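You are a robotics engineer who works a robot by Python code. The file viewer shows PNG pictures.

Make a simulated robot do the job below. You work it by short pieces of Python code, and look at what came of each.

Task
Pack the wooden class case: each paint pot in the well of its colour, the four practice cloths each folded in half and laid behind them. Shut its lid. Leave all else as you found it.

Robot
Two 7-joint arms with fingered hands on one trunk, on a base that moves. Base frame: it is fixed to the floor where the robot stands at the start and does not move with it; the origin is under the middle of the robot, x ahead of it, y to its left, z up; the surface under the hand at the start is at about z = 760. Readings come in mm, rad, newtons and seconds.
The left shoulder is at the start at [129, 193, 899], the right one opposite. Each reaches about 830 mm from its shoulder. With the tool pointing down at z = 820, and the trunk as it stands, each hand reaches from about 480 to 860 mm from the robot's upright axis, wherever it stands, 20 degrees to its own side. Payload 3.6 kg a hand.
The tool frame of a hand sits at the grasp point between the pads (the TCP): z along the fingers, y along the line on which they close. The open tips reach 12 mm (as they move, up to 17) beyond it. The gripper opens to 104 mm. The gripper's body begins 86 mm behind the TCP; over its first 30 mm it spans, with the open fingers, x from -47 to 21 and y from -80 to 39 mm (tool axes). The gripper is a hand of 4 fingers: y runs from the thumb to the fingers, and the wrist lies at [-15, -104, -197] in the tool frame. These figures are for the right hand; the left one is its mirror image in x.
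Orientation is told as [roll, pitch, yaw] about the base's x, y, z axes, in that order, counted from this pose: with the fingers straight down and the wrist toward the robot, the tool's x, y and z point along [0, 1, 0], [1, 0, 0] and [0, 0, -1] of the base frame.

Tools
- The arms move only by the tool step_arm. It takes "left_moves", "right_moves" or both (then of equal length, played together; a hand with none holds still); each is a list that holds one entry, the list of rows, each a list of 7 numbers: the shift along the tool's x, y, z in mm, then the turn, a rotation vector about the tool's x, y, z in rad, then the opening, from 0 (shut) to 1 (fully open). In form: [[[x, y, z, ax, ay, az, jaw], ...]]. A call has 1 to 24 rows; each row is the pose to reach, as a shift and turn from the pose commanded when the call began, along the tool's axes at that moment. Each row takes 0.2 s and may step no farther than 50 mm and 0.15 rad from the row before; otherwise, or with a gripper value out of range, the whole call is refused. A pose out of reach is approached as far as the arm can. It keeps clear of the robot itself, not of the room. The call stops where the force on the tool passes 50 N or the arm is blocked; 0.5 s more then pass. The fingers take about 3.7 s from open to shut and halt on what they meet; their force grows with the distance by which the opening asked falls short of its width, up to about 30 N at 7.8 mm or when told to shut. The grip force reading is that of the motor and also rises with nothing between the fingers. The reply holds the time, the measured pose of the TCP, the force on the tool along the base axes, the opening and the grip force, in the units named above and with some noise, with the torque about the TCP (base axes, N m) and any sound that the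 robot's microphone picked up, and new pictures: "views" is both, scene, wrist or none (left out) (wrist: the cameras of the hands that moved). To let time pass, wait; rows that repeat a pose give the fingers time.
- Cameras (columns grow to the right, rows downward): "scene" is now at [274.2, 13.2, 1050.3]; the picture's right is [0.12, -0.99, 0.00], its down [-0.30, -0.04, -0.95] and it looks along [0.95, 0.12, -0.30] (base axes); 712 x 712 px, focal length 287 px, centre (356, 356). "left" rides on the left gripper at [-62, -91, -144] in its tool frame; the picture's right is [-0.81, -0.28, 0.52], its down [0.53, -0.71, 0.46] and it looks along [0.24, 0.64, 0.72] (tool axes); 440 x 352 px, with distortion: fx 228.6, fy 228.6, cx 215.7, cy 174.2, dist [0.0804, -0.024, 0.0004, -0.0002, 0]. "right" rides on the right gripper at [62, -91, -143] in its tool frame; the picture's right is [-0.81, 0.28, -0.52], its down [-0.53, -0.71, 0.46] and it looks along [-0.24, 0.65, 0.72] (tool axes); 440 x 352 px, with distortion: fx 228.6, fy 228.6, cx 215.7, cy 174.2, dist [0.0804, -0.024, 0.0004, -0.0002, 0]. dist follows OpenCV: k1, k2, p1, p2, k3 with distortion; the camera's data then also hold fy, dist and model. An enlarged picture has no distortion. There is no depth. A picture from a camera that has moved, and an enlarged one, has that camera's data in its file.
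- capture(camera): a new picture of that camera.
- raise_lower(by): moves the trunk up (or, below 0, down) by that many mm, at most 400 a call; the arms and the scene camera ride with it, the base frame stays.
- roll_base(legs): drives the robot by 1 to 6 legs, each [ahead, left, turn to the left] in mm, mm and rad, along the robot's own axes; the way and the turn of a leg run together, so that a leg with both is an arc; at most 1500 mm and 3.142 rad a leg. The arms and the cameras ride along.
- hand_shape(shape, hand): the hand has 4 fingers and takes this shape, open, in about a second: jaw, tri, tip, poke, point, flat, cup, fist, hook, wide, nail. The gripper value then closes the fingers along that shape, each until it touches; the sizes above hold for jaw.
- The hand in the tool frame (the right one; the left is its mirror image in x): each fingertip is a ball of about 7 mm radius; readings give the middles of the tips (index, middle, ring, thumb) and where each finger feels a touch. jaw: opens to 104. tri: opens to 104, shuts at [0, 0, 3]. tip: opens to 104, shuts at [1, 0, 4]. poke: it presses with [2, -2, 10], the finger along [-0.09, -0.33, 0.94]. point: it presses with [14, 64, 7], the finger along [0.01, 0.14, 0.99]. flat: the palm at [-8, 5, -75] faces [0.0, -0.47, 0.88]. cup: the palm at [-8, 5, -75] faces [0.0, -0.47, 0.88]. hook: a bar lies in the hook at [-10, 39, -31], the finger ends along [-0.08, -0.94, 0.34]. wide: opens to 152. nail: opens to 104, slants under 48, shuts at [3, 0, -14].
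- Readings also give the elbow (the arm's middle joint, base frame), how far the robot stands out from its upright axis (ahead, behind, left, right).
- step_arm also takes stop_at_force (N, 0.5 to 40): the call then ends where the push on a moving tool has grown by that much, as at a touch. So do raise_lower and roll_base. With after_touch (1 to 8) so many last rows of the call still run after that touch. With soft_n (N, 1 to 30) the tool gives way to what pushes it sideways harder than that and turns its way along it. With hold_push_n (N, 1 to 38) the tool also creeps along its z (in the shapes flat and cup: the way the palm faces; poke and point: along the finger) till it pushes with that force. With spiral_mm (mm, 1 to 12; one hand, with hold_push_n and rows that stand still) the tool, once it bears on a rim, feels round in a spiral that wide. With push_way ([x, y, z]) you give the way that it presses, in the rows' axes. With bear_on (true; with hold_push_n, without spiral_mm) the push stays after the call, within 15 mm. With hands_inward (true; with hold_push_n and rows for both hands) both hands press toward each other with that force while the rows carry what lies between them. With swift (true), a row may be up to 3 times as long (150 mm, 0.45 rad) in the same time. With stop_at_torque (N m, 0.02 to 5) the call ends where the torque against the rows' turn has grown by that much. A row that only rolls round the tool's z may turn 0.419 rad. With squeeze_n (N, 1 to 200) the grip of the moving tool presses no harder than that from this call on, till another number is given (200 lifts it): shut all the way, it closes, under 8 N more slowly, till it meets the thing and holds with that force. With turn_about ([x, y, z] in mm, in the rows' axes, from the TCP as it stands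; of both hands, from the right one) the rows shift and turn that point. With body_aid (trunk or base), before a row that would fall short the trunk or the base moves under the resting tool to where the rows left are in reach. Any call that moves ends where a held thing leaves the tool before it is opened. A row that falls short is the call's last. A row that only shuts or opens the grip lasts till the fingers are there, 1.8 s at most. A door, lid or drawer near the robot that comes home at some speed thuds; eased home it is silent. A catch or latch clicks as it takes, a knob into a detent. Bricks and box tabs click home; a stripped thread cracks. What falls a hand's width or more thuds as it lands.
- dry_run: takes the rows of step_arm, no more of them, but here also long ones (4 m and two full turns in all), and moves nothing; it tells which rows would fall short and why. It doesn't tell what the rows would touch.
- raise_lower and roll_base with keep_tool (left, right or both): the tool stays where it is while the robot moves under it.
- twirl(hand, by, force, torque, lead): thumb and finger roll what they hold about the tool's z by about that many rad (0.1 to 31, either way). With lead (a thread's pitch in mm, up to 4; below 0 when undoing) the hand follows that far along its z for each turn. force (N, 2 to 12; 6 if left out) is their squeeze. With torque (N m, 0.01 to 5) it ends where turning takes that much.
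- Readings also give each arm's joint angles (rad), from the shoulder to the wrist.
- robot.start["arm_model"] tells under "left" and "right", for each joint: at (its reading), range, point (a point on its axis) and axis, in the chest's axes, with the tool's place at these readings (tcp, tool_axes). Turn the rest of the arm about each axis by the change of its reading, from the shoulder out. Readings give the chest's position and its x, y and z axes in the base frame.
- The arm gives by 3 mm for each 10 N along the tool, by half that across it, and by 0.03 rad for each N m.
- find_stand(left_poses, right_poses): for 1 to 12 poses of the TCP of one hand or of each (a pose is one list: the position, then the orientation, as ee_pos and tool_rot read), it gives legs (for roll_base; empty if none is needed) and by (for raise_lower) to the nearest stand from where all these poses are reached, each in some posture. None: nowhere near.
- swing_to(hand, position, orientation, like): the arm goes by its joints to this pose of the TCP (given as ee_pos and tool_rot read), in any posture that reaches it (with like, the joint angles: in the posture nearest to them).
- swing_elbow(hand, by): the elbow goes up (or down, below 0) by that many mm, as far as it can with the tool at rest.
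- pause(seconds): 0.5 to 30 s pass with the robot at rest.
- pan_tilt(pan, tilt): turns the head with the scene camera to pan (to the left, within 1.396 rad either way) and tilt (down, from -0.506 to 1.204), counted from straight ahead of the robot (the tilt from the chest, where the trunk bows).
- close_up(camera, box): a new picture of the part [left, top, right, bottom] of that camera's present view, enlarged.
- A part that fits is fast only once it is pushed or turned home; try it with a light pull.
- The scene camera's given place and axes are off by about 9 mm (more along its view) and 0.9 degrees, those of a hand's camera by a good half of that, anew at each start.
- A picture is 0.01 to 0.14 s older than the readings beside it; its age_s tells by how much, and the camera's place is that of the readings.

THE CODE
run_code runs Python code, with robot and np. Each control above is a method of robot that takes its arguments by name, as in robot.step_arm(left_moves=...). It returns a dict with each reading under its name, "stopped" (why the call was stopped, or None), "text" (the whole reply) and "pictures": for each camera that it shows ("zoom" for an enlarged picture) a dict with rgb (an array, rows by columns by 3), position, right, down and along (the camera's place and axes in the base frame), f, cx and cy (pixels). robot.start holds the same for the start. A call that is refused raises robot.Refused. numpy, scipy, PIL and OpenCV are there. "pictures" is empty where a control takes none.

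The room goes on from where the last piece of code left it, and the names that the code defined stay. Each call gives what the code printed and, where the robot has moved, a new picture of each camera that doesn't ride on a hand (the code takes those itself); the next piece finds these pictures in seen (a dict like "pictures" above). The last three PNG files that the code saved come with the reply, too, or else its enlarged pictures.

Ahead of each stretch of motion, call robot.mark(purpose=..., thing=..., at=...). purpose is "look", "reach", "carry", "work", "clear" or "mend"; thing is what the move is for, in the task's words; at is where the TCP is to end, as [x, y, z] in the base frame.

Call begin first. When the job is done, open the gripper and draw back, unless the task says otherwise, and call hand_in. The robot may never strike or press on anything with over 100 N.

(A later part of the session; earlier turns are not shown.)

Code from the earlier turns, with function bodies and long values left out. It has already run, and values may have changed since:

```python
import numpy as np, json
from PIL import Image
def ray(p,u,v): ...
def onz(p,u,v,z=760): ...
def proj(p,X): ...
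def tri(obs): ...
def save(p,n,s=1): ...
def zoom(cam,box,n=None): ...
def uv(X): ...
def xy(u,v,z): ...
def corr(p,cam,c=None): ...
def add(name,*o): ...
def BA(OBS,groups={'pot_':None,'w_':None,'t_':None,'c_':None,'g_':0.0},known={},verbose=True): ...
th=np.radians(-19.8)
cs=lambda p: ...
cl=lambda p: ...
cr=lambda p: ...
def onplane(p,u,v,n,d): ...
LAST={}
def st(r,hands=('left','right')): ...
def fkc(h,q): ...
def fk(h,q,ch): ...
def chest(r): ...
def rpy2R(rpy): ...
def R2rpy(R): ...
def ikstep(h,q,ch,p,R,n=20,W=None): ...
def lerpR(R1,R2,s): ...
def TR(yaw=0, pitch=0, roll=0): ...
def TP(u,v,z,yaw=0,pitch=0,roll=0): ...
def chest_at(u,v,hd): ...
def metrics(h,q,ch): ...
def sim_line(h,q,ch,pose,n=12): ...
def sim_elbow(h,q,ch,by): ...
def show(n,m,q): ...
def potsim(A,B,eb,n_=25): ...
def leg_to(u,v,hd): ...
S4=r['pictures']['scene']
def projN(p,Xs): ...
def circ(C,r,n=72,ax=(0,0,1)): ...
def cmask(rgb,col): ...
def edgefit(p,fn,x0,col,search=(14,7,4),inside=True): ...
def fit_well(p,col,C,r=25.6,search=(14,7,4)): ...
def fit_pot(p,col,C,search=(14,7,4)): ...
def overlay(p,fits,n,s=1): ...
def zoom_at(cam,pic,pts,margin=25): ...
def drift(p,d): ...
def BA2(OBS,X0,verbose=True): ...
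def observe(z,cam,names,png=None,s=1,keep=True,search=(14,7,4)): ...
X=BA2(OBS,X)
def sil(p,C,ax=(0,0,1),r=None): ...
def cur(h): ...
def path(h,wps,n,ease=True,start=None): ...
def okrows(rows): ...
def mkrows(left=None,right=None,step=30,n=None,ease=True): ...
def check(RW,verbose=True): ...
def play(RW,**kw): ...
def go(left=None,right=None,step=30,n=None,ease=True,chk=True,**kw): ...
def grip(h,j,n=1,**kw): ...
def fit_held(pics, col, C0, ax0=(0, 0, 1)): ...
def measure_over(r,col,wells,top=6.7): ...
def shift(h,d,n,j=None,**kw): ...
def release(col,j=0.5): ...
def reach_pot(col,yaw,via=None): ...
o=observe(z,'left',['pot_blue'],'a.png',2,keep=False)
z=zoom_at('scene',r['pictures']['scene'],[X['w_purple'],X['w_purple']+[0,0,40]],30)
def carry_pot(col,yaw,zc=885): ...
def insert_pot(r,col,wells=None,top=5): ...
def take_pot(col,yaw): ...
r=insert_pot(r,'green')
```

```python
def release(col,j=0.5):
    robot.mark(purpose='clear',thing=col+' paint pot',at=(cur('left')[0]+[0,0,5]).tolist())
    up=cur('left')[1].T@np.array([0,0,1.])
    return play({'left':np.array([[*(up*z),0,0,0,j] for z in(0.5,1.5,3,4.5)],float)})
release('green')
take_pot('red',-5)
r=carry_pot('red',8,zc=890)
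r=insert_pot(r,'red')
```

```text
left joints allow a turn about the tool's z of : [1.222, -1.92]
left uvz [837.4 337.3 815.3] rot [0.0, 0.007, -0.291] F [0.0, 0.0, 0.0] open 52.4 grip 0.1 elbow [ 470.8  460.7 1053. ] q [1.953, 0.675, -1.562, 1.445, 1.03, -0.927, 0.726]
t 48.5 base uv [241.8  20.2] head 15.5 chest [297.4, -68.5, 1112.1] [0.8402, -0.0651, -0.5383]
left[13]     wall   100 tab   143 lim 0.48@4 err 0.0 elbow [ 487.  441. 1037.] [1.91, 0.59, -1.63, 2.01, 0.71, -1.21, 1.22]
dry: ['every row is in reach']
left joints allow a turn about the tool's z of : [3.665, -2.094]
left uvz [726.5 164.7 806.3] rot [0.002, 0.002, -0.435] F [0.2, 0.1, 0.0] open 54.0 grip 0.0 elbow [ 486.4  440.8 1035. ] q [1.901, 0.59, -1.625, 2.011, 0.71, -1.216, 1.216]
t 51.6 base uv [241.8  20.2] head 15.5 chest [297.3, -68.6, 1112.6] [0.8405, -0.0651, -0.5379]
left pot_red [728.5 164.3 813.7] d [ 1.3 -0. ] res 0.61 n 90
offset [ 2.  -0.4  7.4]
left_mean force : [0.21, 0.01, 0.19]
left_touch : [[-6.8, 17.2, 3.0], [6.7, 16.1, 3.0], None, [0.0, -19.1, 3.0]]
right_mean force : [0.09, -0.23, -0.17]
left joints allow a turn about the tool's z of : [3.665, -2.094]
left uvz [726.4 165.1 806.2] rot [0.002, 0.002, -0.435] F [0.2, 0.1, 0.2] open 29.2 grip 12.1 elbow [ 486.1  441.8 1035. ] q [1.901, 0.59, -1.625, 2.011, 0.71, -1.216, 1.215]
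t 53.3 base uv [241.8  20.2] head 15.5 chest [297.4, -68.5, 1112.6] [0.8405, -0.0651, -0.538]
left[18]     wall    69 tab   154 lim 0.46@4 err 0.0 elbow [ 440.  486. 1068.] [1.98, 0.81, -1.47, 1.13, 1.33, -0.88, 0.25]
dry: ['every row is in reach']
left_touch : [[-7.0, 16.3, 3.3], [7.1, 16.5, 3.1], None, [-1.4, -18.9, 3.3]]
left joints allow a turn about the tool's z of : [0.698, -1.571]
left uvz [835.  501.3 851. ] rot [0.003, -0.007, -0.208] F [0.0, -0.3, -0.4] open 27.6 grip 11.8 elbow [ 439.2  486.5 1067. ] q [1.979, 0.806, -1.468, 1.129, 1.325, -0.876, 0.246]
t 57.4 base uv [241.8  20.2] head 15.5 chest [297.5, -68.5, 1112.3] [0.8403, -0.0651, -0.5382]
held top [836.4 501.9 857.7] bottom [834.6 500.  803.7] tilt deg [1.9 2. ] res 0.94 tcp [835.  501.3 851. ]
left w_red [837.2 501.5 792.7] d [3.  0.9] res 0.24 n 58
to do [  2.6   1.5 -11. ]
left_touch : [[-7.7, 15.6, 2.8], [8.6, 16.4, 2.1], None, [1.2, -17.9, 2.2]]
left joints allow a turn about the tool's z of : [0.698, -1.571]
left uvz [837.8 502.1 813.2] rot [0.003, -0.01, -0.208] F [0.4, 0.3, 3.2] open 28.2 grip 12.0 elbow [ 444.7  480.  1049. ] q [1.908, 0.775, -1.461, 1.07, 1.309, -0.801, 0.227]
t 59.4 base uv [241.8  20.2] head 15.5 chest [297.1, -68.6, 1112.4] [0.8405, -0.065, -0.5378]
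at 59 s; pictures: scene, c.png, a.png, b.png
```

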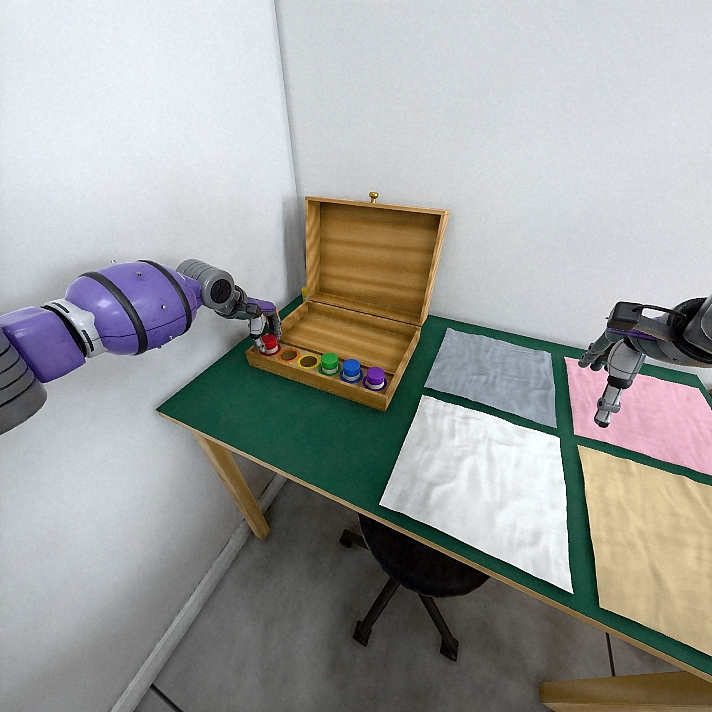

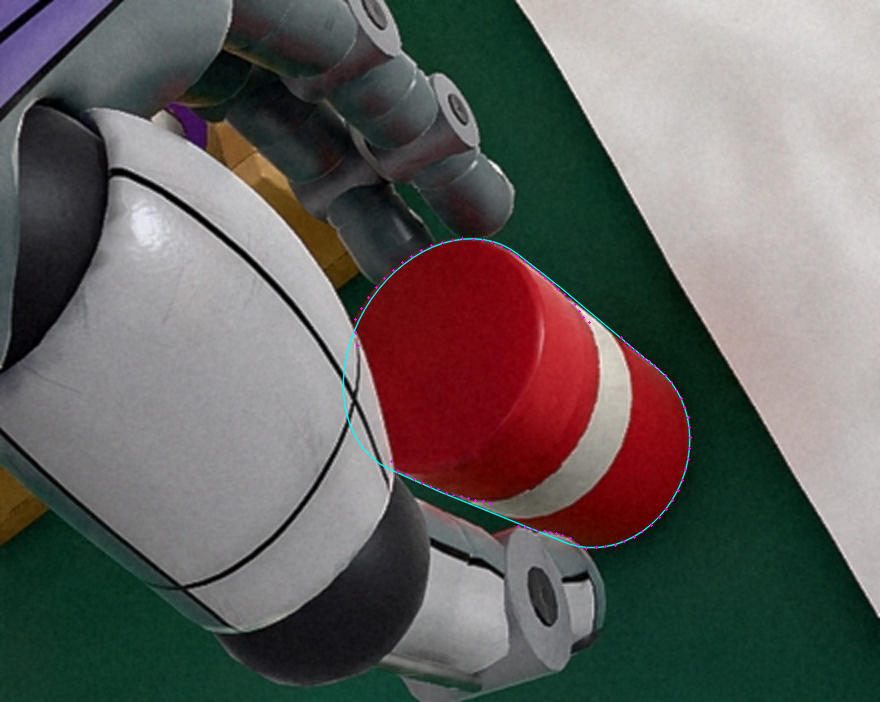

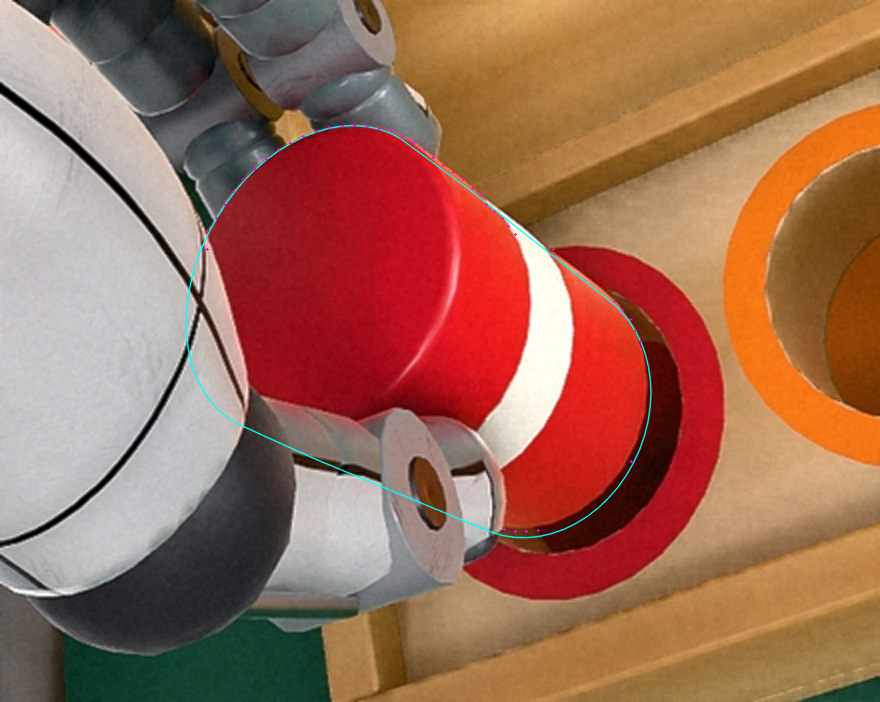

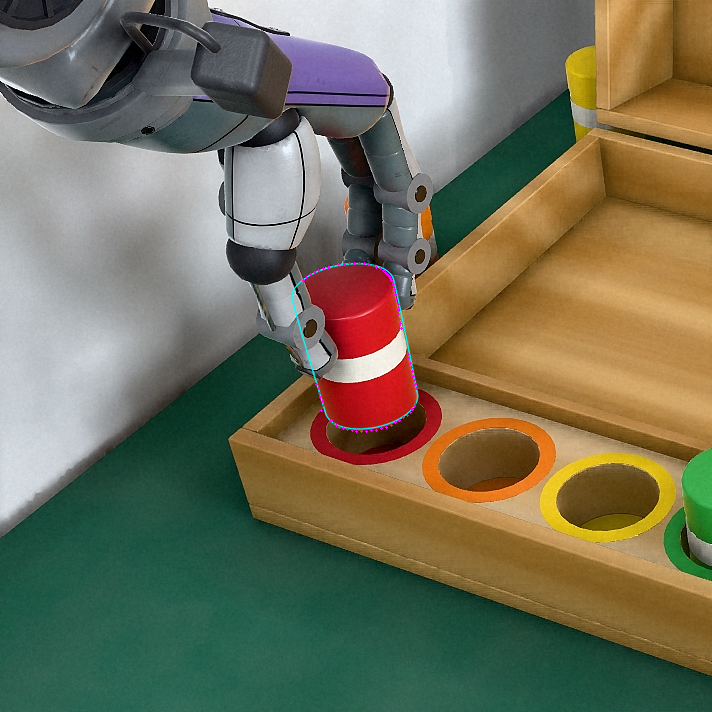

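```python
release('red')
p,R=cur('left')
robot.mark(purpose='clear',thing='red paint pot',at=xy(820,470,880).tolist())
r=go(left=[(p+[0,0,30],R,.52),(*TP(822,478,880,12),.55)],step=20,views='both')
def sim2(B,eb,o,n_=20):
    q=np.array(LAST['left_joint angles']);ch=chest_at(*B)
    if eb: q=sim_elbow('left',q,ch,eb)
    print(B,eb,'hands',uv(fk('left',q,ch)[0]),uv(fk('right',LAST['right_joint angles'],ch)[0]),metrics('left',q,ch))
    for n,u,v,o_ in [('orange',951,580,(15,0,-4)),('yellow',1106,564,o)]:
        for nm,ps in [(n+' above',TP(u,v,850,*o_)),(n,TP(u,v,806,*o_)),('up',TP(u-10,v,860,*o_)),('well',TP(835,uv(X['w_'+n])[1],880,5,o_[1],o_[2])),('in',TP(835,uv(X['w_'+n])[1],812,5,o_[1],o_[2])),('up',TP(835,uv(X['w_'+n])[1],870,5))]:
            q,m=sim_line('left',q,ch,ps,n_)
            if nm!='up':show(nm,m,q)
sim2((385,55,0),0,(10,10,4));sim2((385,75,0),-80,(10,8,4));sim2((385,90,0),-110,(10,5,4))
```

```text
left joints allow a turn about the tool's z of : [0.524, -1.571]
left uvz [836.9 501.9 815.8] rot [0.0, -0.002, -0.208] F [0.2, -0.2, 0.0] open 52.2 grip 0.1 elbow [ 444.7  480.  1050. ] q [1.913, 0.775, -1.457, 1.07, 1.316, -0.817, 0.223]
t 61.9 base uv [241.8  20.2] head 15.5 chest [297.4, -68.6, 1112.3] [0.8403, -0.0651, -0.5381]
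left[4]      wall    73 tab   162 lim 0.94@1 err 0.0 elbow [ 428.  495. 1080.] [2.03, 0.86, -1.47, 1.31, 1.22, -0.98, 0.48]
dry: ['every row is in reach']
left joints allow a turn about the tool's z of : [1.047, -1.745]
left uvz [822.1 478.3 879.3] rot [0.002, -0.002, -0.133] F [0.3, 0.0, 0.1] open 56.2 grip 0.0 elbow [ 428.5  495.4 1082. ] q [2.039, 0.857, -1.491, 1.312, 1.218, -0.97, 0.49]
t 63.2 base uv [241.8  20.2] head 15.5 chest [297.4, -68.6, 1112.9] [0.8406, -0.0651, -0.5377]
(385, 55, 0) 0 hands [1067.6  344.1  878.9] [ 921.8 -216.   929.2] (np.float64(103.63060006762589), np.float64(199.51617049736114), np.float64(0.9280599999999999), 1, array([ 692.2,  464.4, 1081.5]))
orange above wall    19 tab   186 lim 0.93@1 err 0.0 elbow [ 563.  545. 1086.] [1.96, 1.35, -1.52, 1.42, 1.22, -0.86, 0.45]
orange       wall    19 tab   144 lim 1.01@3 err 0.0 elbow [ 569.  542. 1075.] [1.88, 1.32, -1.56, 1.38, 1.19, -0.75, 0.5]
well         wall     7 tab   194 lim 0.32@4 err 0.1 elbow [ 470.  561. 1103.] [1.98, 1.66, -1.5, 2.19, 1.04, -1.02, 0.76]
in           wall     7 tab   150 lim 0.32@4 err 0.0 elbow [ 483.  560. 1095.] [1.87, 1.61, -1.64, 2.15, 0.83, -0.86, 0.91]
yellow above wall     7 tab   161 lim 0.41@4 err 0.1 elbow [ 705.  446. 1058.] [1.93, 0.78, -1.36, 0.46, 1.71, -0.67, -0.26]
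yellow       wall    21 tab   121 lim 0.16@4 err 1.9 elbow [ 725.  413. 1039.] [1.87, 0.64, -1.26, 0.19, 1.83, -0.64, -0.52]
well         wall   327 tab   -64 lim 0.00@1 err 1488.4 elbow [ 195.  100. 1150.] [-1.15, -0.4, -1.81, 0.03, 1.41, -1.32, -3.0]
in           wall   327 tab   258 lim 0.00@1 err 1510.9 elbow [ 195.  100. 1152.] [-1.15, -0.4, -1.9, 0.03, 1.42, -1.24, -3.0]
(385, 75, 0) -80 hands [1067.6  364.1  878.9] [ 921.8 -196.   929.2] (np.float64(108.18739452431521), np.float64(123.43082713100944), np.float64(0.7525745565420114), 6, array([ 693.9,  459.8, 1003.4]))
orange above wall    10 tab   122 lim 0.75@6 err 0.0 elbow [ 561.  558. 1032.] [1.3, 1.25, -0.66, 1.49, 1.01, -1.08, 0.42]
orange       wall    10 tab   131 lim 0.94@6 err 0.0 elbow [ 561.  555. 1018.] [1.23, 1.22, -0.68, 1.45, 0.97, -0.97, 0.44]
well         wall   -12 tab   171 lim 0.28@4 err 0.0 elbow [ 482.  580. 1120.] [1.13, 1.66, -0.69, 2.24, 1.01, -1.01, 0.88]
in           wall   -12 tab   150 lim 0.28@4 err 0.0 elbow [ 493.  580. 1095.] [1.03, 1.58, -0.8, 2.19, 0.78, -0.91, 0.99]
yellow above wall   -12 tab   126 lim 0.36@4 err 0.1 elbow [ 704.  459. 1030.] [1.75, 0.72, -0.68, 0.56, 1.08, -0.87, -0.17]
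yellow       wall    20 tab   122 lim 0.37@4 err 0.1 elbow [ 714.  443. 1021.] [1.73, 0.65, -0.65, 0.4, 1.12, -0.76, -0.3]
well         wall   -12 tab   126 lim 0.13@4 err 0.1 elbow [ 479.  579. 1129.] [1.01, 1.69, -0.67, 2.38, 0.76, -0.85, 1.22]
in           wall   -12 tab   131 lim 0.13@4 err 0.0 elbow [ 492.  580. 1093.] [0.92, 1.58, -0.79, 2.31, 0.48, -0.8, 1.34]
(385, 90, 0) -110 hands [1067.6  379.1  878.9] [ 921.8 -181.   929.2] (np.float64(116.71710615660254), np.float64(93.99065639567857), np.float64(0.6431023948974102), 6, array([697.9, 451.3, 974. ]))
orange above wall    14 tab    86 lim 0.63@6 err 0.0 elbow [568. 554. 982.] [1.09, 1.08, -0.26, 1.54, 0.84, -1.26, 0.34]
orange       wall    14 tab    91 lim 0.75@6 err 0.0 elbow [563. 549. 967.] [1.01, 1.04, -0.27, 1.5, 0.8, -1.16, 0.34]
well         wall   -17 tab   116 lim 0.25@4 err 0.1 elbow [ 487.  585. 1023.] [0.46, 1.31, 0.17, 2.27, 0.93, -1.33, 0.71]
in           wall   -17 tab   121 lim 0.25@4 err 0.0 elbow [476. 575. 988.] [0.39, 1.21, 0.05, 2.22, 0.74, -1.22, 0.71]
yellow above wall   -17 tab    92 lim 0.33@4 err 0.1 elbow [ 715.  458. 1026.] [1.74, 0.64, -0.45, 0.55, 0.86, -0.97, -0.18]
yellow       wall    17 tab   126 lim 0.35@4 err 0.1 elbow [ 722.  445. 1021.] [1.74, 0.59, -0.44, 0.39, 0.89, -0.85, -0.29]
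well         wall   -15 tab    90 lim 0.13@4 err 0.1 elbow [ 485.  583. 1014.] [0.45, 1.29, 0.12, 2.38, 0.86, -1.24, 0.9]
in           wall   -14 tab   110 lim 0.14@4 err 0.0 elbow [471. 570. 977.] [0.37, 1.17, 0.0, 2.32, 0.65, -1.13, 0.88]
at 63 s; pictures: scene
```

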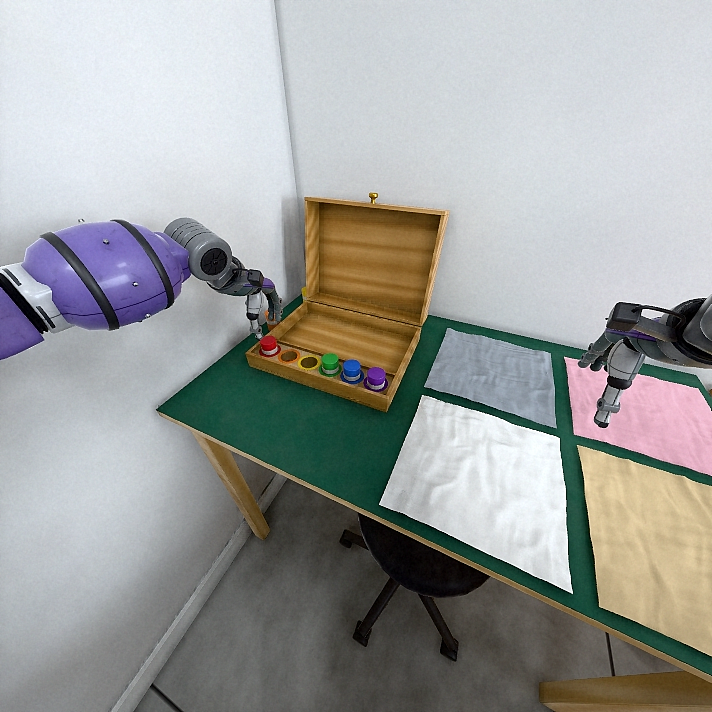

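```python
r=st(robot.capture(camera='scene')) if False else None
q=np.array(LAST['left_joint angles']);p,R=cur('left');b0=np.array([241.8,20.2,15.5]);b1=np.array([315,30,0.])
for s_ in np.linspace(0,1,11):
    ch=chest_at(*(b0*(1-s_)+b1*s_));q,e=ikstep('left',q,ch,p,R);m=metrics('left',q,ch)
    if s_ in(0,.5,1):print(round(s_,1),round(m[0]),round(m[1]),round(m[2],2),m[3],m[4])
for nm,ps in [('above',TP(951,580,850,12,0,-5)),('pot',TP(951,580,806,12,0,-5)),('up',TP(945,575,880,12,0,-5)),('well',TP(837,447,880,5,0,-5)),('in',TP(837,447,813,5,0,-5))]:
    q,m=sim_line('left',q,ch,ps,20);show(nm,m,q)
robot.mark(purpose='reach',thing='orange paint pot',at=p.tolist())
r=st(robot.roll_base(legs=[leg_to(315,30,0)],keep_tool='left'))
S7=r['pictures']['scene'];L7=robot.capture(camera='left')['pictures']['left']
z=zoom_at('left',L7,[X['pot_orange'],X['pot_yellow']],28);observe(z,'left',['pot_orange','pot_yellow'],'a.png',2,keep=False)
z=zoom_at('left',L7,[X['w_orange'],X['w_yellow']],50);observe(z,'left',['w_orange','w_yellow'],'b.png',2,keep=False)
```

```text
0.0 71 200 0.93 1 [ 428.3  496.9 1081.7]
0.5 44 203 0.88 4 [ 432.3  524.  1087.4]
1.0 34 207 0.65 4 [ 434.9  533.6 1098.2]
above        wall    32 tab   181 lim 0.69@4 err 0.1 elbow [ 571.  482. 1076.] [1.98, 1.07, -1.49, 0.91, 1.41, -0.84, 0.08]
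pot          wall    32 tab   144 lim 0.82@4 err 0.0 elbow [ 577.  476. 1058.] [1.89, 1.03, -1.49, 0.85, 1.44, -0.74, 0.06]
up           wall    32 tab   148 lim 0.83@4 err 0.0 elbow [ 561.  489. 1087.] [2.04, 1.11, -1.48, 1.0, 1.37, -0.91, 0.12]
well         wall    39 tab   203 lim 0.62@4 err 0.1 elbow [ 460.  529. 1096.] [2.03, 1.46, -1.52, 1.89, 1.1, -1.01, 0.63]
in           wall    39 tab   151 lim 0.62@4 err 0.0 elbow [ 468.  527. 1084.] [1.91, 1.43, -1.61, 1.85, 0.96, -0.84, 0.74]
STOPPED: stopped in leg 1: the robot was blocked (base on something outside, ahead, 0.06 m up); the commanded pose is now the measured one
stops so far : 1
stopped in leg 1 : the robot was blocked (base on something outside, ahead, 0.06 m up); the commanded pose is now the measured one
left uvz [821.9 477.6 879.3] rot [0.0, 0.0, -0.136] F [0.2, -0.1, 0.1] open 56.2 grip 0.1 elbow [ 433.7  528.1 1086. ] q [1.967, 1.288, -1.442, 1.689, 1.161, -0.993, 0.623]
right uvz [ 846.8 -190.1  929.9] rot [-0.003, -0.002, -0.515] F [0.1, -0.1, -0.1] open 103.6 grip 0.2 elbow [ 562.8 -414.9 1114. ] q [2.217, 1.159, -1.58, 2.07, 1.023, -1.374, 1.227]
t 68.0 base uv [292.4  30.1] head 5.6 chest [341.1, -87.1, 1112.9] [0.8174, -0.2068, -0.5377]
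left pot_orange [955.8 577.2 813.6] d [ 4.9 -2.5] res 2.57 n 37
left pot_yellow [1105.2  564.4  813.8] d [-0.4  0.6] res 0.27 n 46
left w_orange [833.2 446.3 792.7] d [-1.1 -0.4] res 0.49 n 90
left w_yellow [834.2 392.2 792.7] d [-0.2 -0.5] res 0.63 n 90
at 68 s; pictures: scene, a.png, b.png
```

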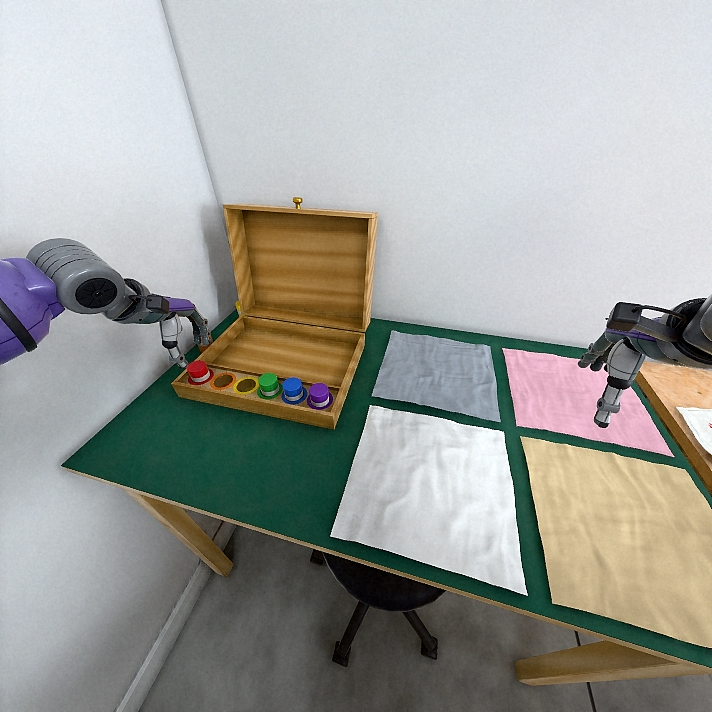

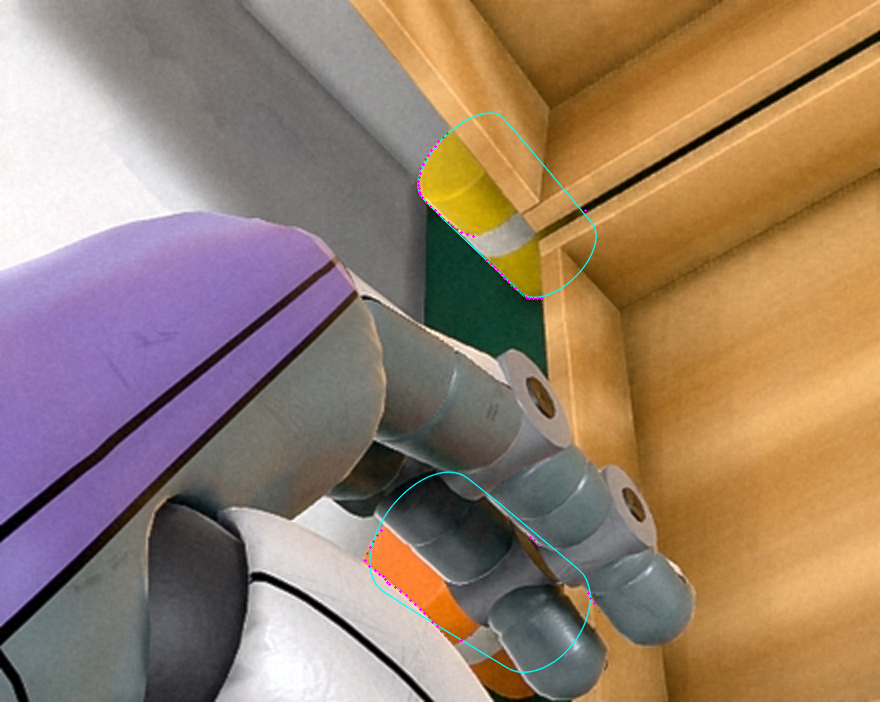

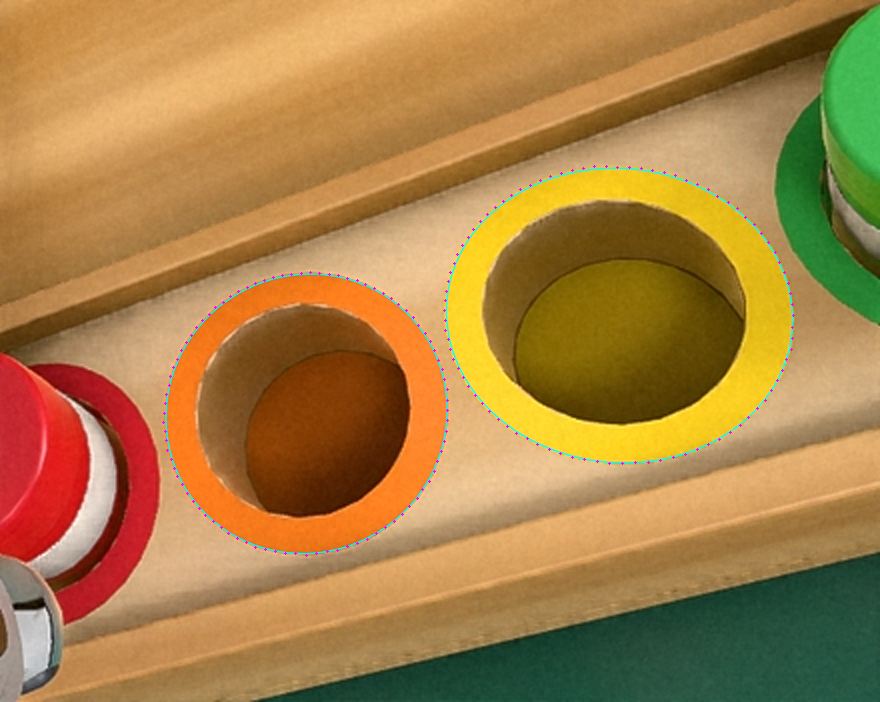

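```python
print(r['text'])
Sx=robot.capture(camera='scene')['pictures']['scene']
zc=zoom('scene',[290,530,470,710],'a.png')
print('now',[uv(onz(cs(Sx),u,v,0)) for u,v in [(340,666),(429,658)]])
print('before',[uv(onz(cs(S4),u,v,0)) for u,v in [(361,645),(450,660),(345,547)]])
print(uv(X['g_c1']),uv(X['g_c3']),uv(X['g_leg']))
Image.fromarray(S4['rgb'][520:700,320:500]).resize((720,720),Image.LANCZOS).save('b.png')
```

```text
time_s: 68.0
left_ee_pos: [935.1, 170.9, 879.3]
left_tool_rot: [0.0, 0.0, -0.136]
left_wrist_force: [0.2, -0.1, 0.1]
left_ft_torque: [0.01, 0.03, 0.0]
left_opening: 56.2
left_grip_force: 0.1
left_shape: tri
left_fingertips: [[-9.5, 34.8, 3.8], [9.1, 34.4, 2.6], [25.1, -7.7, -55.1], [-0.3, -36.2, 3.0]]
left_joint angles: [1.967, 1.288, -1.442, 1.689, 1.161, -0.993, 0.623]
left_elbow: [587.0, 350.0, 1086.0]
right_ee_pos: [732.3, -465.7, 929.9]
right_tool_rot: [-0.003, -0.002, -0.515]
right_wrist_force: [0.1, -0.1, -0.1]
right_ft_torque: [0.02, 0.0, 0.01]
right_opening: 103.6
right_grip_force: 0.2
right_shape: jaw
right_fingertips: [[6.2, 57.3, 3.0], [-11.1, 59.9, 3.5], [-27.8, 59.3, -0.4], [-0.2, -59.4, 2.3]]
right_joint angles: [2.217, 1.159, -1.58, 2.07, 1.023, -1.374, 1.227]
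right_elbow: [389.0, -581.0, 1114.0]
trunk travel left (down, up): [-334.0, 202.0]
robot x, y, heading: [285.3, -70.7, -0.248]
stands out: [640.0, 280.0, 550.0, 530.0]
chest position: [341.1, -87.1, 1112.9]
chest axes: [[0.8174, -0.2068, -0.5377], [0.2453, 0.9695, 0.0], [0.5212, -0.1319, 0.8432]]
head pan, tilt: [0.152, 0.698]
stops so far: 1
stopped in leg 1: the robot was blocked (base on something outside, ahead, 0.06 m up); the commanded pose is now the measured one
now [array([532.3, 123.3,   0. ]), array([ 614.8, -125.2,    0. ])]
before [array([531.3, 117.4,   0. ]), array([ 611.5, -132.4,    0. ]), array([741.1, 274.8,   0. ])]
[745.2 275.9   0. ] [ 614.1 -126.6    0. ] [636.6 570.5  -0.1]
at 68 s; pictures: a.png, b.png
```

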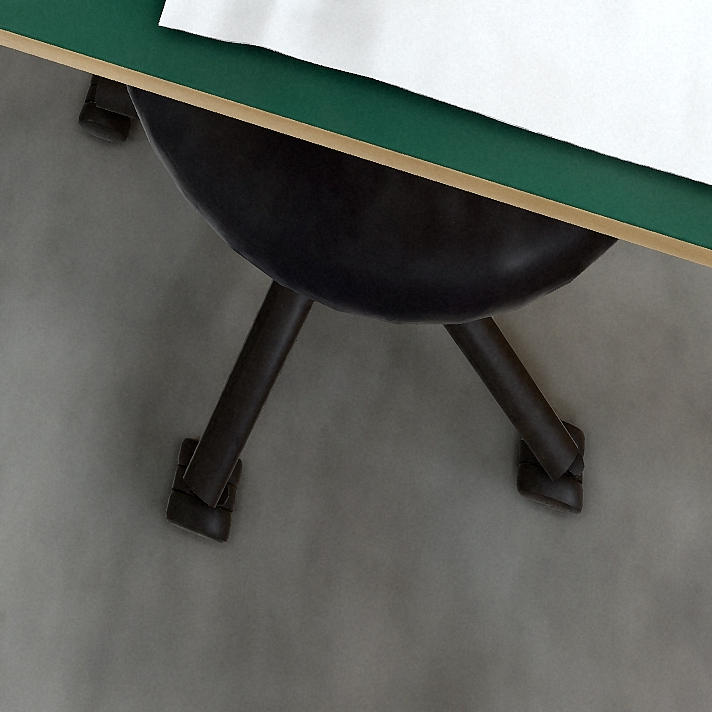

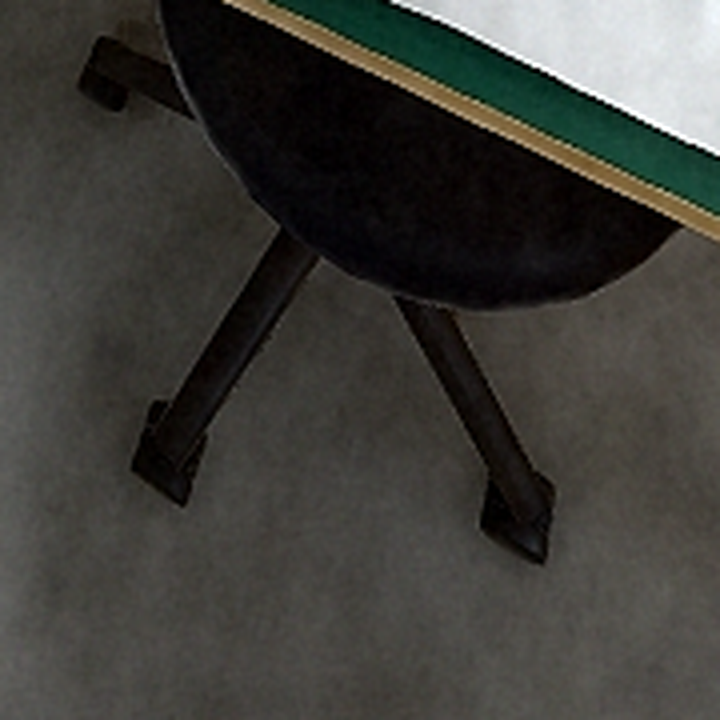

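```python
CAST=np.array([528.,122.])
def caster_in_robot(u,v,hd):
    a=np.radians(hd);d=CAST-[u,v];return np.array([d[0]*np.cos(a)+d[1]*np.sin(a),-d[0]*np.sin(a)+d[1]*np.cos(a)])
def stand_about(hd,c=(262,75)):
    a=np.radians(hd);return (*(CAST-[c[0]*np.cos(a)-c[1]*np.sin(a),c[0]*np.sin(a)+c[1]*np.cos(a)]),hd)
def mystand():
    b=LAST['robot x, y, heading'];return (*uv([b[0],b[1],0])[:2],np.degrees(b[2]-th))
print(caster_in_robot(*mystand()))
def sim_drive(h,q,b0,b1,n=15):
    p,R,_,_=fk(h,q,chest_at(*b0));w=1e9;tb=1e9;mm=(9,0);em=0
    for s_ in np.linspace(0,1,n)[1:]:
        ch=chest_at(*(np.array(b0)*(1-s_)+np.array(b1)*s_));q,e=ikstep(h,q,ch,p,R);a,b,c,j,E_=metrics(h,q,ch);w=min(w,a);tb=min(tb,b);mm=min(mm,(c,j));em=max(em,e)
    return q,ch,(w,tb,mm,em,E_)
q=np.array(LAST['left_joint angles']);ch=chest(LAST);o=(5,6,-8)
for nm,ps in [('above',TP(951,578,850,*o)),('pot',TP(951,580,806,*o)),('up',TP(945,575,880,*o)),('well',TP(834,447,880,*o)),('in',TP(834,447,813,*o)),('up',TP(850,460,870,10,6,0))]:
    q,m=sim_line('left',q,ch,ps,20);show(nm,m,q)
q0=q.copy()
for hd,eb in((-40,-160),(-45,-170)):
    B=stand_about(hd);print(np.round(B),eb)
    q=sim_elbow('left',q0,chest(LAST),eb);print(metrics('left',q,chest(LAST)))
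    q,ch,m=sim_drive('left',q,mystand(),B);show('drive',m,q);o=(10,8,4)
    for nm,ps in [('pre',TP(1010,560,860,*o)),('above',TP(1105,564,835,*o)),('pot',TP(1105,564,806,*o)),('back',TP(1010,565,830,*o)),('up',TP(960,540,880,*o)),('well',TP(834,392,880,*o)),('in',TP(834,392,813,*o)),('up',TP(834,392,870,0))]:
        q,m=sim_line('left',q,ch,ps,25);show(nm,m,q)
```

```text
[243.4  68.5]
above        wall    32 tab   168 lim 0.64@4 err 0.0 elbow [ 557.  457. 1061.] [1.94, 0.82, -1.38, 0.68, 1.46, -0.73, -0.23]
pot          wall    30 tab   132 lim 0.52@4 err 0.1 elbow [ 567.  443. 1040.] [1.86, 0.76, -1.34, 0.55, 1.53, -0.66, -0.33]
up           wall    30 tab   135 lim 0.54@4 err 0.1 elbow [ 545.  469. 1075.] [1.99, 0.88, -1.39, 0.79, 1.42, -0.79, -0.14]
well         wall    41 tab   191 lim 0.69@4 err 0.0 elbow [ 440.  526. 1084.] [1.96, 1.26, -1.48, 1.82, 0.94, -0.96, 0.69]
in           wall    42 tab   139 lim 0.70@4 err 0.0 elbow [ 446.  522. 1065.] [1.84, 1.23, -1.53, 1.77, 0.79, -0.83, 0.8]
up           wall    44 tab   141 lim 0.75@4 err 0.0 elbow [ 445.  524. 1080.] [1.94, 1.25, -1.47, 1.69, 1.03, -0.87, 0.71]
[279. 233. -40.] -160
(np.float64(113.72162888296526), np.float64(102.29709506490411), np.float64(0.6215664919269026), 6, array([467.5, 454.3, 922.4]))
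drive        wall    28 tab    37 lim 0.21@4 err 0.0 elbow [519. 540. 877.] [0.11, 0.6, 1.06, 2.3, 0.57, -1.65, 0.48]
pre          wall    13 tab    25 lim 0.24@4 err 0.1 elbow [610. 546. 928.] [0.31, 0.9, 0.99, 1.51, 0.7, -1.25, 0.2]
above        wall    13 tab    50 lim 0.76@6 err 0.1 elbow [689. 513. 983.] [0.78, 1.11, 0.47, 0.89, 0.79, -0.96, 0.08]
pot          wall    20 tab    93 lim 0.80@4 err 0.0 elbow [689. 506. 973.] [0.79, 1.07, 0.45, 0.84, 0.78, -0.9, 0.04]
back         wall     9 tab    45 lim 0.84@4 err 0.1 elbow [600. 548. 925.] [0.26, 0.88, 0.96, 1.46, 0.72, -1.16, 0.21]
up           wall     9 tab    40 lim 0.63@6 err 0.0 elbow [574. 557. 917.] [0.17, 0.82, 1.1, 1.78, 0.71, -1.38, 0.31]
well         wall    12 tab    31 lim 0.02@4 err 0.1 elbow [526. 537. 876.] [0.12, 0.62, 0.9, 2.49, 0.51, -1.72, 0.73]
in           wall    32 tab    32 lim 0.02@4 err 0.0 elbow [478. 525. 859.] [0.04, 0.47, 0.78, 2.42, 0.35, -1.48, 0.7]
up           wall    16 tab    34 lim 0.09@4 err 0.0 elbow [545. 552. 897.] [0.1, 0.72, 0.92, 2.38, 0.7, -1.73, 0.59]
[290. 254. -45.] -170
(np.float64(120.90956853184082), np.float64(93.72993687826252), np.float64(0.5811691854855916), 6, array([473.6, 441.9, 911.6]))
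drive        wall    43 tab    18 lim 0.14@4 err 0.0 elbow [530. 525. 859.] [0.12, 0.48, 1.16, 2.37, 0.54, -1.71, 0.42]
pre          wall    17 tab     3 lim 0.17@4 err 0.1 elbow [620. 537. 907.] [0.27, 0.79, 1.16, 1.6, 0.64, -1.34, 0.16]
above        wall    17 tab    28 lim 0.68@6 err 0.1 elbow [692. 517. 958.] [0.55, 1.03, 0.82, 1.05, 0.68, -1.06, 0.08]
pot          wall    20 tab    68 lim 0.95@6 err 0.0 elbow [690. 512. 948.] [0.56, 0.99, 0.8, 1.01, 0.68, -0.99, 0.06]
back         wall    14 tab    20 lim 0.76@6 err 0.1 elbow [610. 537. 900.] [0.24, 0.76, 1.13, 1.56, 0.65, -1.25, 0.15]
up           wall    15 tab    16 lim 0.54@6 err 0.0 elbow [588. 543. 895.] [0.18, 0.7, 1.24, 1.86, 0.66, -1.47, 0.25]
well         wall    26 tab     5 lim 0.00@4 err 19.1 elbow [536. 515. 852.] [0.15, 0.48, 0.99, 2.51, 0.46, -1.8, 0.63]
in           wall    53 tab    11 lim 0.00@4 err 0.0 elbow [479. 502. 838.] [0.07, 0.31, 0.87, 2.48, 0.31, -1.53, 0.59]
up           wall    36 tab     6 lim 0.03@4 err 0.0 elbow [557. 532. 872.] [0.13, 0.59, 1.01, 2.45, 0.65, -1.83, 0.52]
at 68 s; pictures: none, as the robot has not moved
```

```python
o=(5,6,-8)
robot.mark(purpose='reach',thing='orange paint pot',at=xy(951,580,806).tolist())
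r=go(left=[(*TP(915,560,868,6,5,-7),.54),(*TP(950,579.5,836,*o),.54)],step=18,views='both')
Lp=r['pictures']['left']
z=zoom_at('left',Lp,[X['pot_orange']],70);ob=observe(z,'left',['pot_orange'],'a.png',2,keep=False)
z=zoom_at('left',Lp,[X['pot_yellow']],55);oy=observe(z,'left',['pot_yellow'],'b.png',2,keep=False)
z=zoom_at('scene',r['pictures']['scene'],[X['pot_orange'],X['pot_orange']+[0,0,200]],45);save(z,'c.png')
```

```text
left[10]     wall    30 tab   158 lim 0.62@4 err 0.1 elbow [ 558.  455. 1055.] [1.91, 0.81, -1.37, 0.65, 1.48, -0.71, -0.25]
dry: ['every row is in reach']
left joints allow a turn about the tool's z of : [0.0, 0.0]
stops so far : 1
left uvz [949.9 578.9 835.7] rot [0.143, -0.101, -0.276] F [0.0, -0.3, 0.3] open 56.2 grip 0.1 elbow [ 558.2  453.9 1052. ] q [1.894, 0.806, -1.319, 0.653, 1.442, -0.723, -0.253]
t 70.3 base uv [292.4  30.1] head 5.6 chest [341.2, -87.2, 1112.9] [0.8174, -0.2067, -0.5377]
left pot_orange [949.5 580.2 813.6] d [-1.4  0.5] res 0.40 n 98
left pot_yellow [1106.8  564.   813.8] d [1.3 0.2] res 0.39 n 58
at 70 s; pictures: scene, a.png, b.png, c.png
```

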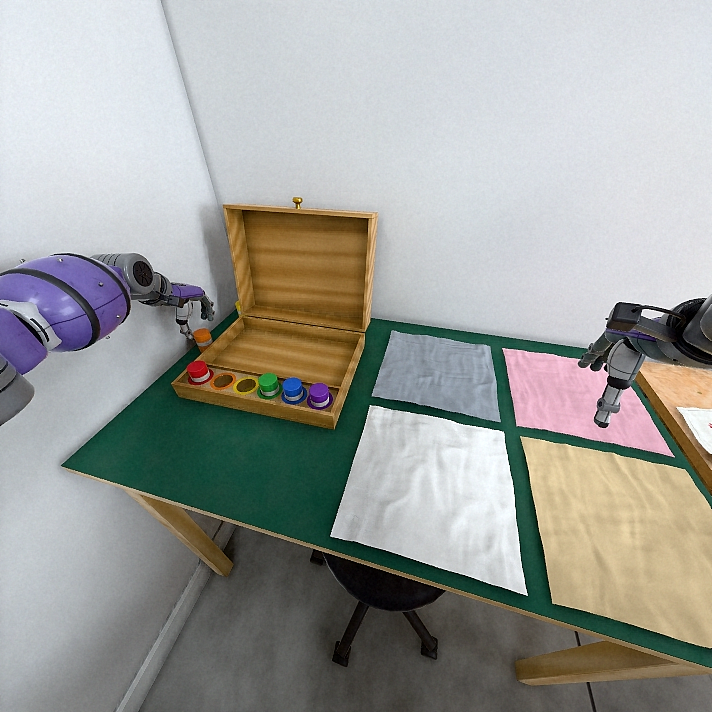

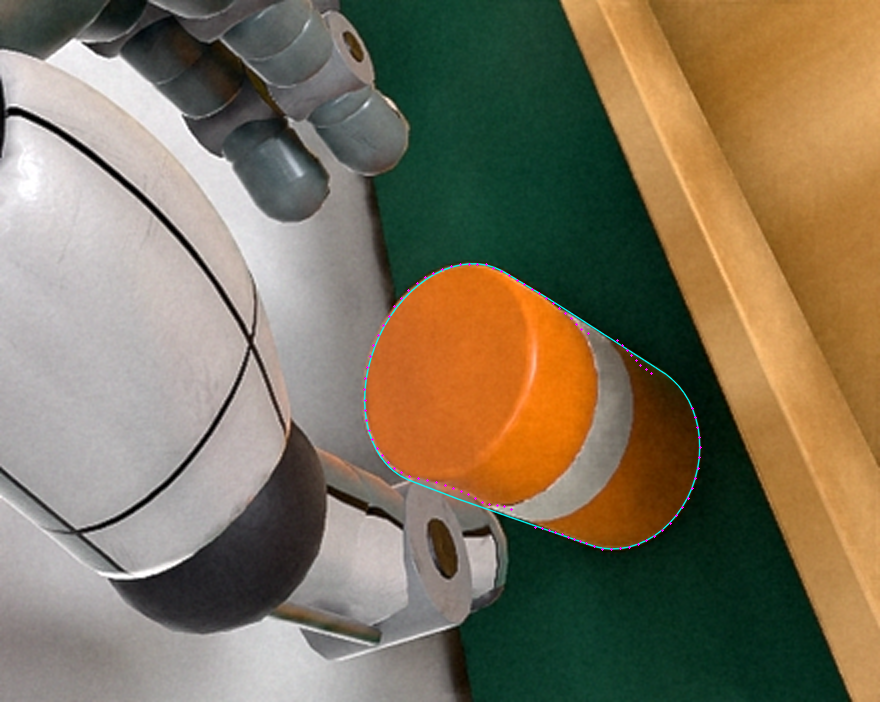

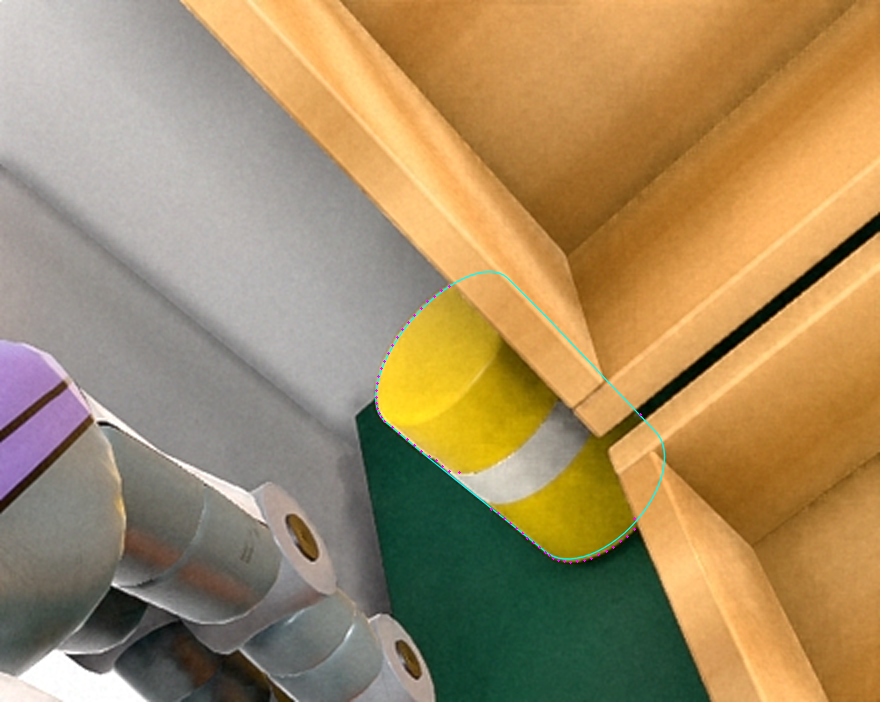

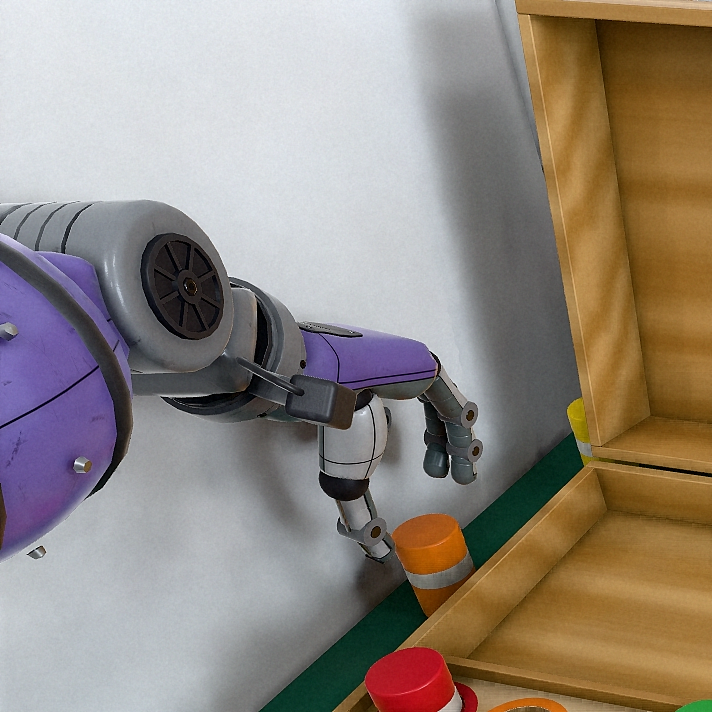

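```python
X['w_orange']=xy(833.2,446.3,792.7);X['w_yellow']=xy(833.8,392.2,792.7)
r=go(left=[(*TP(949.3,579.8,806,*o),.52)],step=10,chk=False)
r=grip('left',0,1,squeeze_n=12)
assert 22<r['left_opening']<36
p,R=cur('left')
robot.mark(purpose='carry',thing='orange paint pot',at=xy(833,446,813).tolist())
r=go(left=[(p+[0,0,45],R,0),(*TP(930,550,886,*o),0),(*TP(845,456,884,*o),0),(*TP(833.2,446.3,850,*o),0)],step=22,views='both')
C,ax,B,ds=measure_over(r,'orange',['yellow','orange'],7)
```

```text
left joints allow a turn about the tool's z of : [0.0, 0.0]
stops so far : 1
left uvz [949.1 580.3 806.7] rot [0.143, -0.103, -0.274] F [0.0, -0.2, 0.3] open 53.2 grip 0.0 elbow [ 563.5  445.2 1038. ] q [1.838, 0.768, -1.29, 0.578, 1.468, -0.672, -0.314]
t 71.3 base uv [292.4  30.1] head 5.6 chest [341.1, -87.1, 1112.9] [0.8174, -0.2068, -0.5376]
left_mean force : [0.0, -0.21, 0.41]
left_touch : [[-7.1, 17.7, 3.7], [5.9, 16.5, 2.4], None, [-0.4, -18.0, 0.9]]
right_mean force : [0.12, -0.13, -0.12]
left joints allow a turn about the tool's z of : [0.0, 0.0]
stops so far : 1
left uvz [948.9 580.7 806.6] rot [0.136, -0.105, -0.272] F [-0.1, -0.1, 0.5] open 29.2 grip 11.3 elbow [ 563.5  445.2 1038. ] q [1.836, 0.766, -1.281, 0.571, 1.478, -0.674, -0.326]
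t 73.0 base uv [292.4  30.1] head 5.6 chest [341.1, -87.1, 1112.9] [0.8174, -0.2068, -0.5377]
left[12]     wall    26 tab   144 lim 0.54@4 err 0.1 elbow [ 441.  525. 1072.] [1.87, 1.25, -1.45, 1.81, 0.87, -0.91, 0.73]
dry: ['every row is in reach']
left_touch : [[-7.1, 16.7, 4.7], [5.6, 15.6, 2.8], None, [-1.0, -19.0, 1.6]]
left joints allow a turn about the tool's z of : [2.269, -2.793]
stops so far : 1
left uvz [834.3 445.8 849.1] rot [0.14, -0.105, -0.272] F [0.4, 0.1, -0.3] open 29.0 grip 12.3 elbow [ 442.4  524.9 1075. ] q [1.906, 1.251, -1.499, 1.805, 0.867, -0.902, 0.738]
t 75.9 base uv [292.4  30.1] head 5.6 chest [341.2, -87.2, 1112.4] [0.8171, -0.2067, -0.5381]
held top [833.8 445.  857.1] bottom [831.8 443.9 803.1] tilt deg [2.1 1.2] res 0.53 tcp [834.3 445.8 849.1]
left w_yellow [834.1 392.5 792.7] d [0.3 0.3] res 0.49 n 90
left w_orange [833.  446.2 792.7] d [-0.2 -0.1] res 0.24 n 63
at 76 s; pictures: scene, a.png, b.png
```

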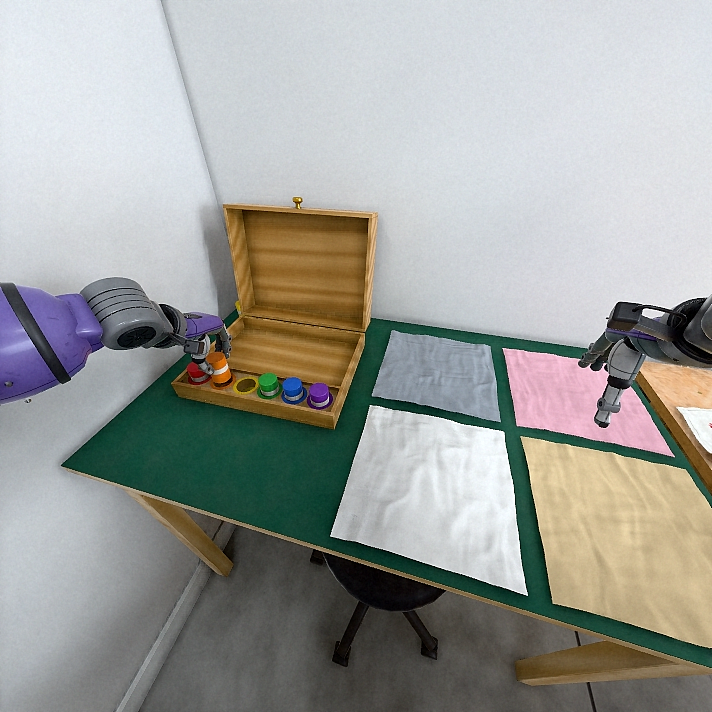

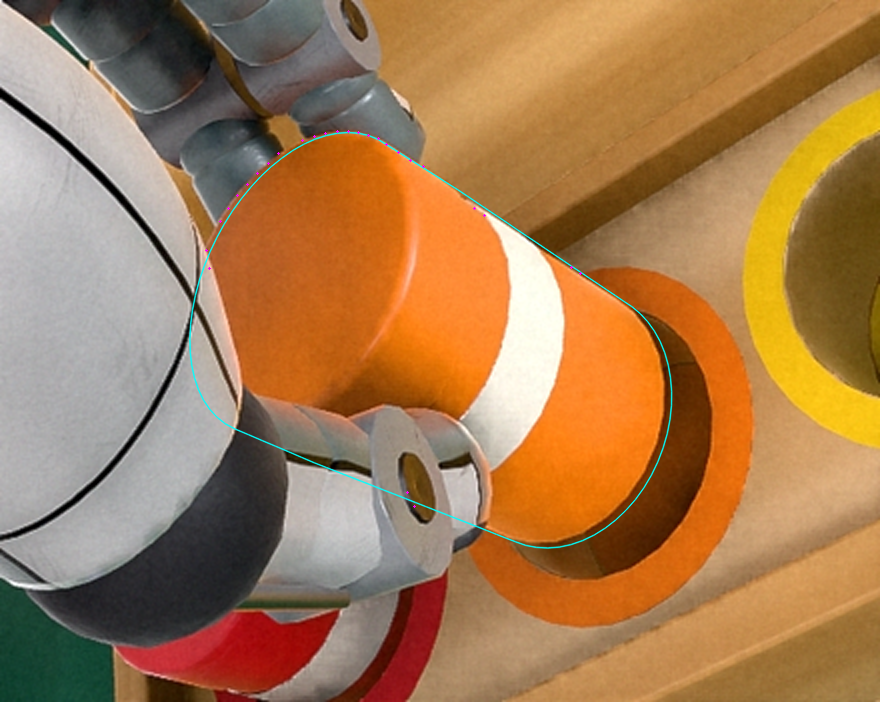

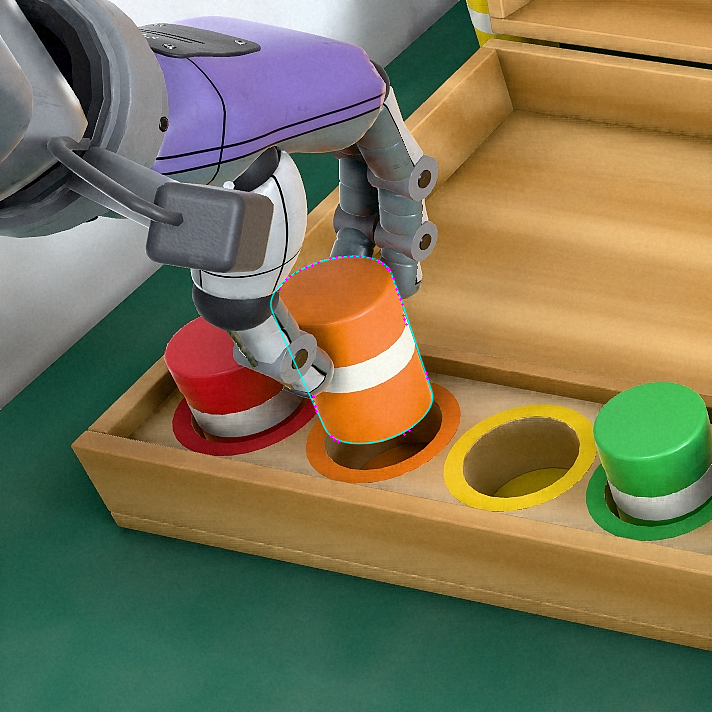

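```python
p,R=cur('left');dd=xy(0.2,0.9,0)
r=go(left=[(p+dd-[0,0,6],R,0),(p+dd-[0,0,37.5],R,0)],n=8,ease=False,chk=False,stop_at_force=5,views='both')
z=zoom_at('scene',r['pictures']['scene'],[X['w_orange'],X['w_orange']+[0,0,40]],35);save(z,'a.png')
```

```text
left_touch : [[-6.9, 16.6, 4.0], [5.9, 17.5, 2.9], None, [-0.6, -19.6, 2.7]]
left joints allow a turn about the tool's z of : [2.094, -2.967]
stops so far : 1
left uvz [834.1 447.2 814.3] rot [0.14, -0.108, -0.271] F [0.7, 0.5, 3.5] open 28.8 grip 12.1 elbow [ 445.3  522.7 1063. ] q [1.827, 1.232, -1.511, 1.77, 0.784, -0.831, 0.796]
t 77.9 base uv [292.4  30.1] head 5.6 chest [340.8, -87.1, 1112.5] [0.8174, -0.2067, -0.5377]
at 78 s; pictures: scene, a.png
```

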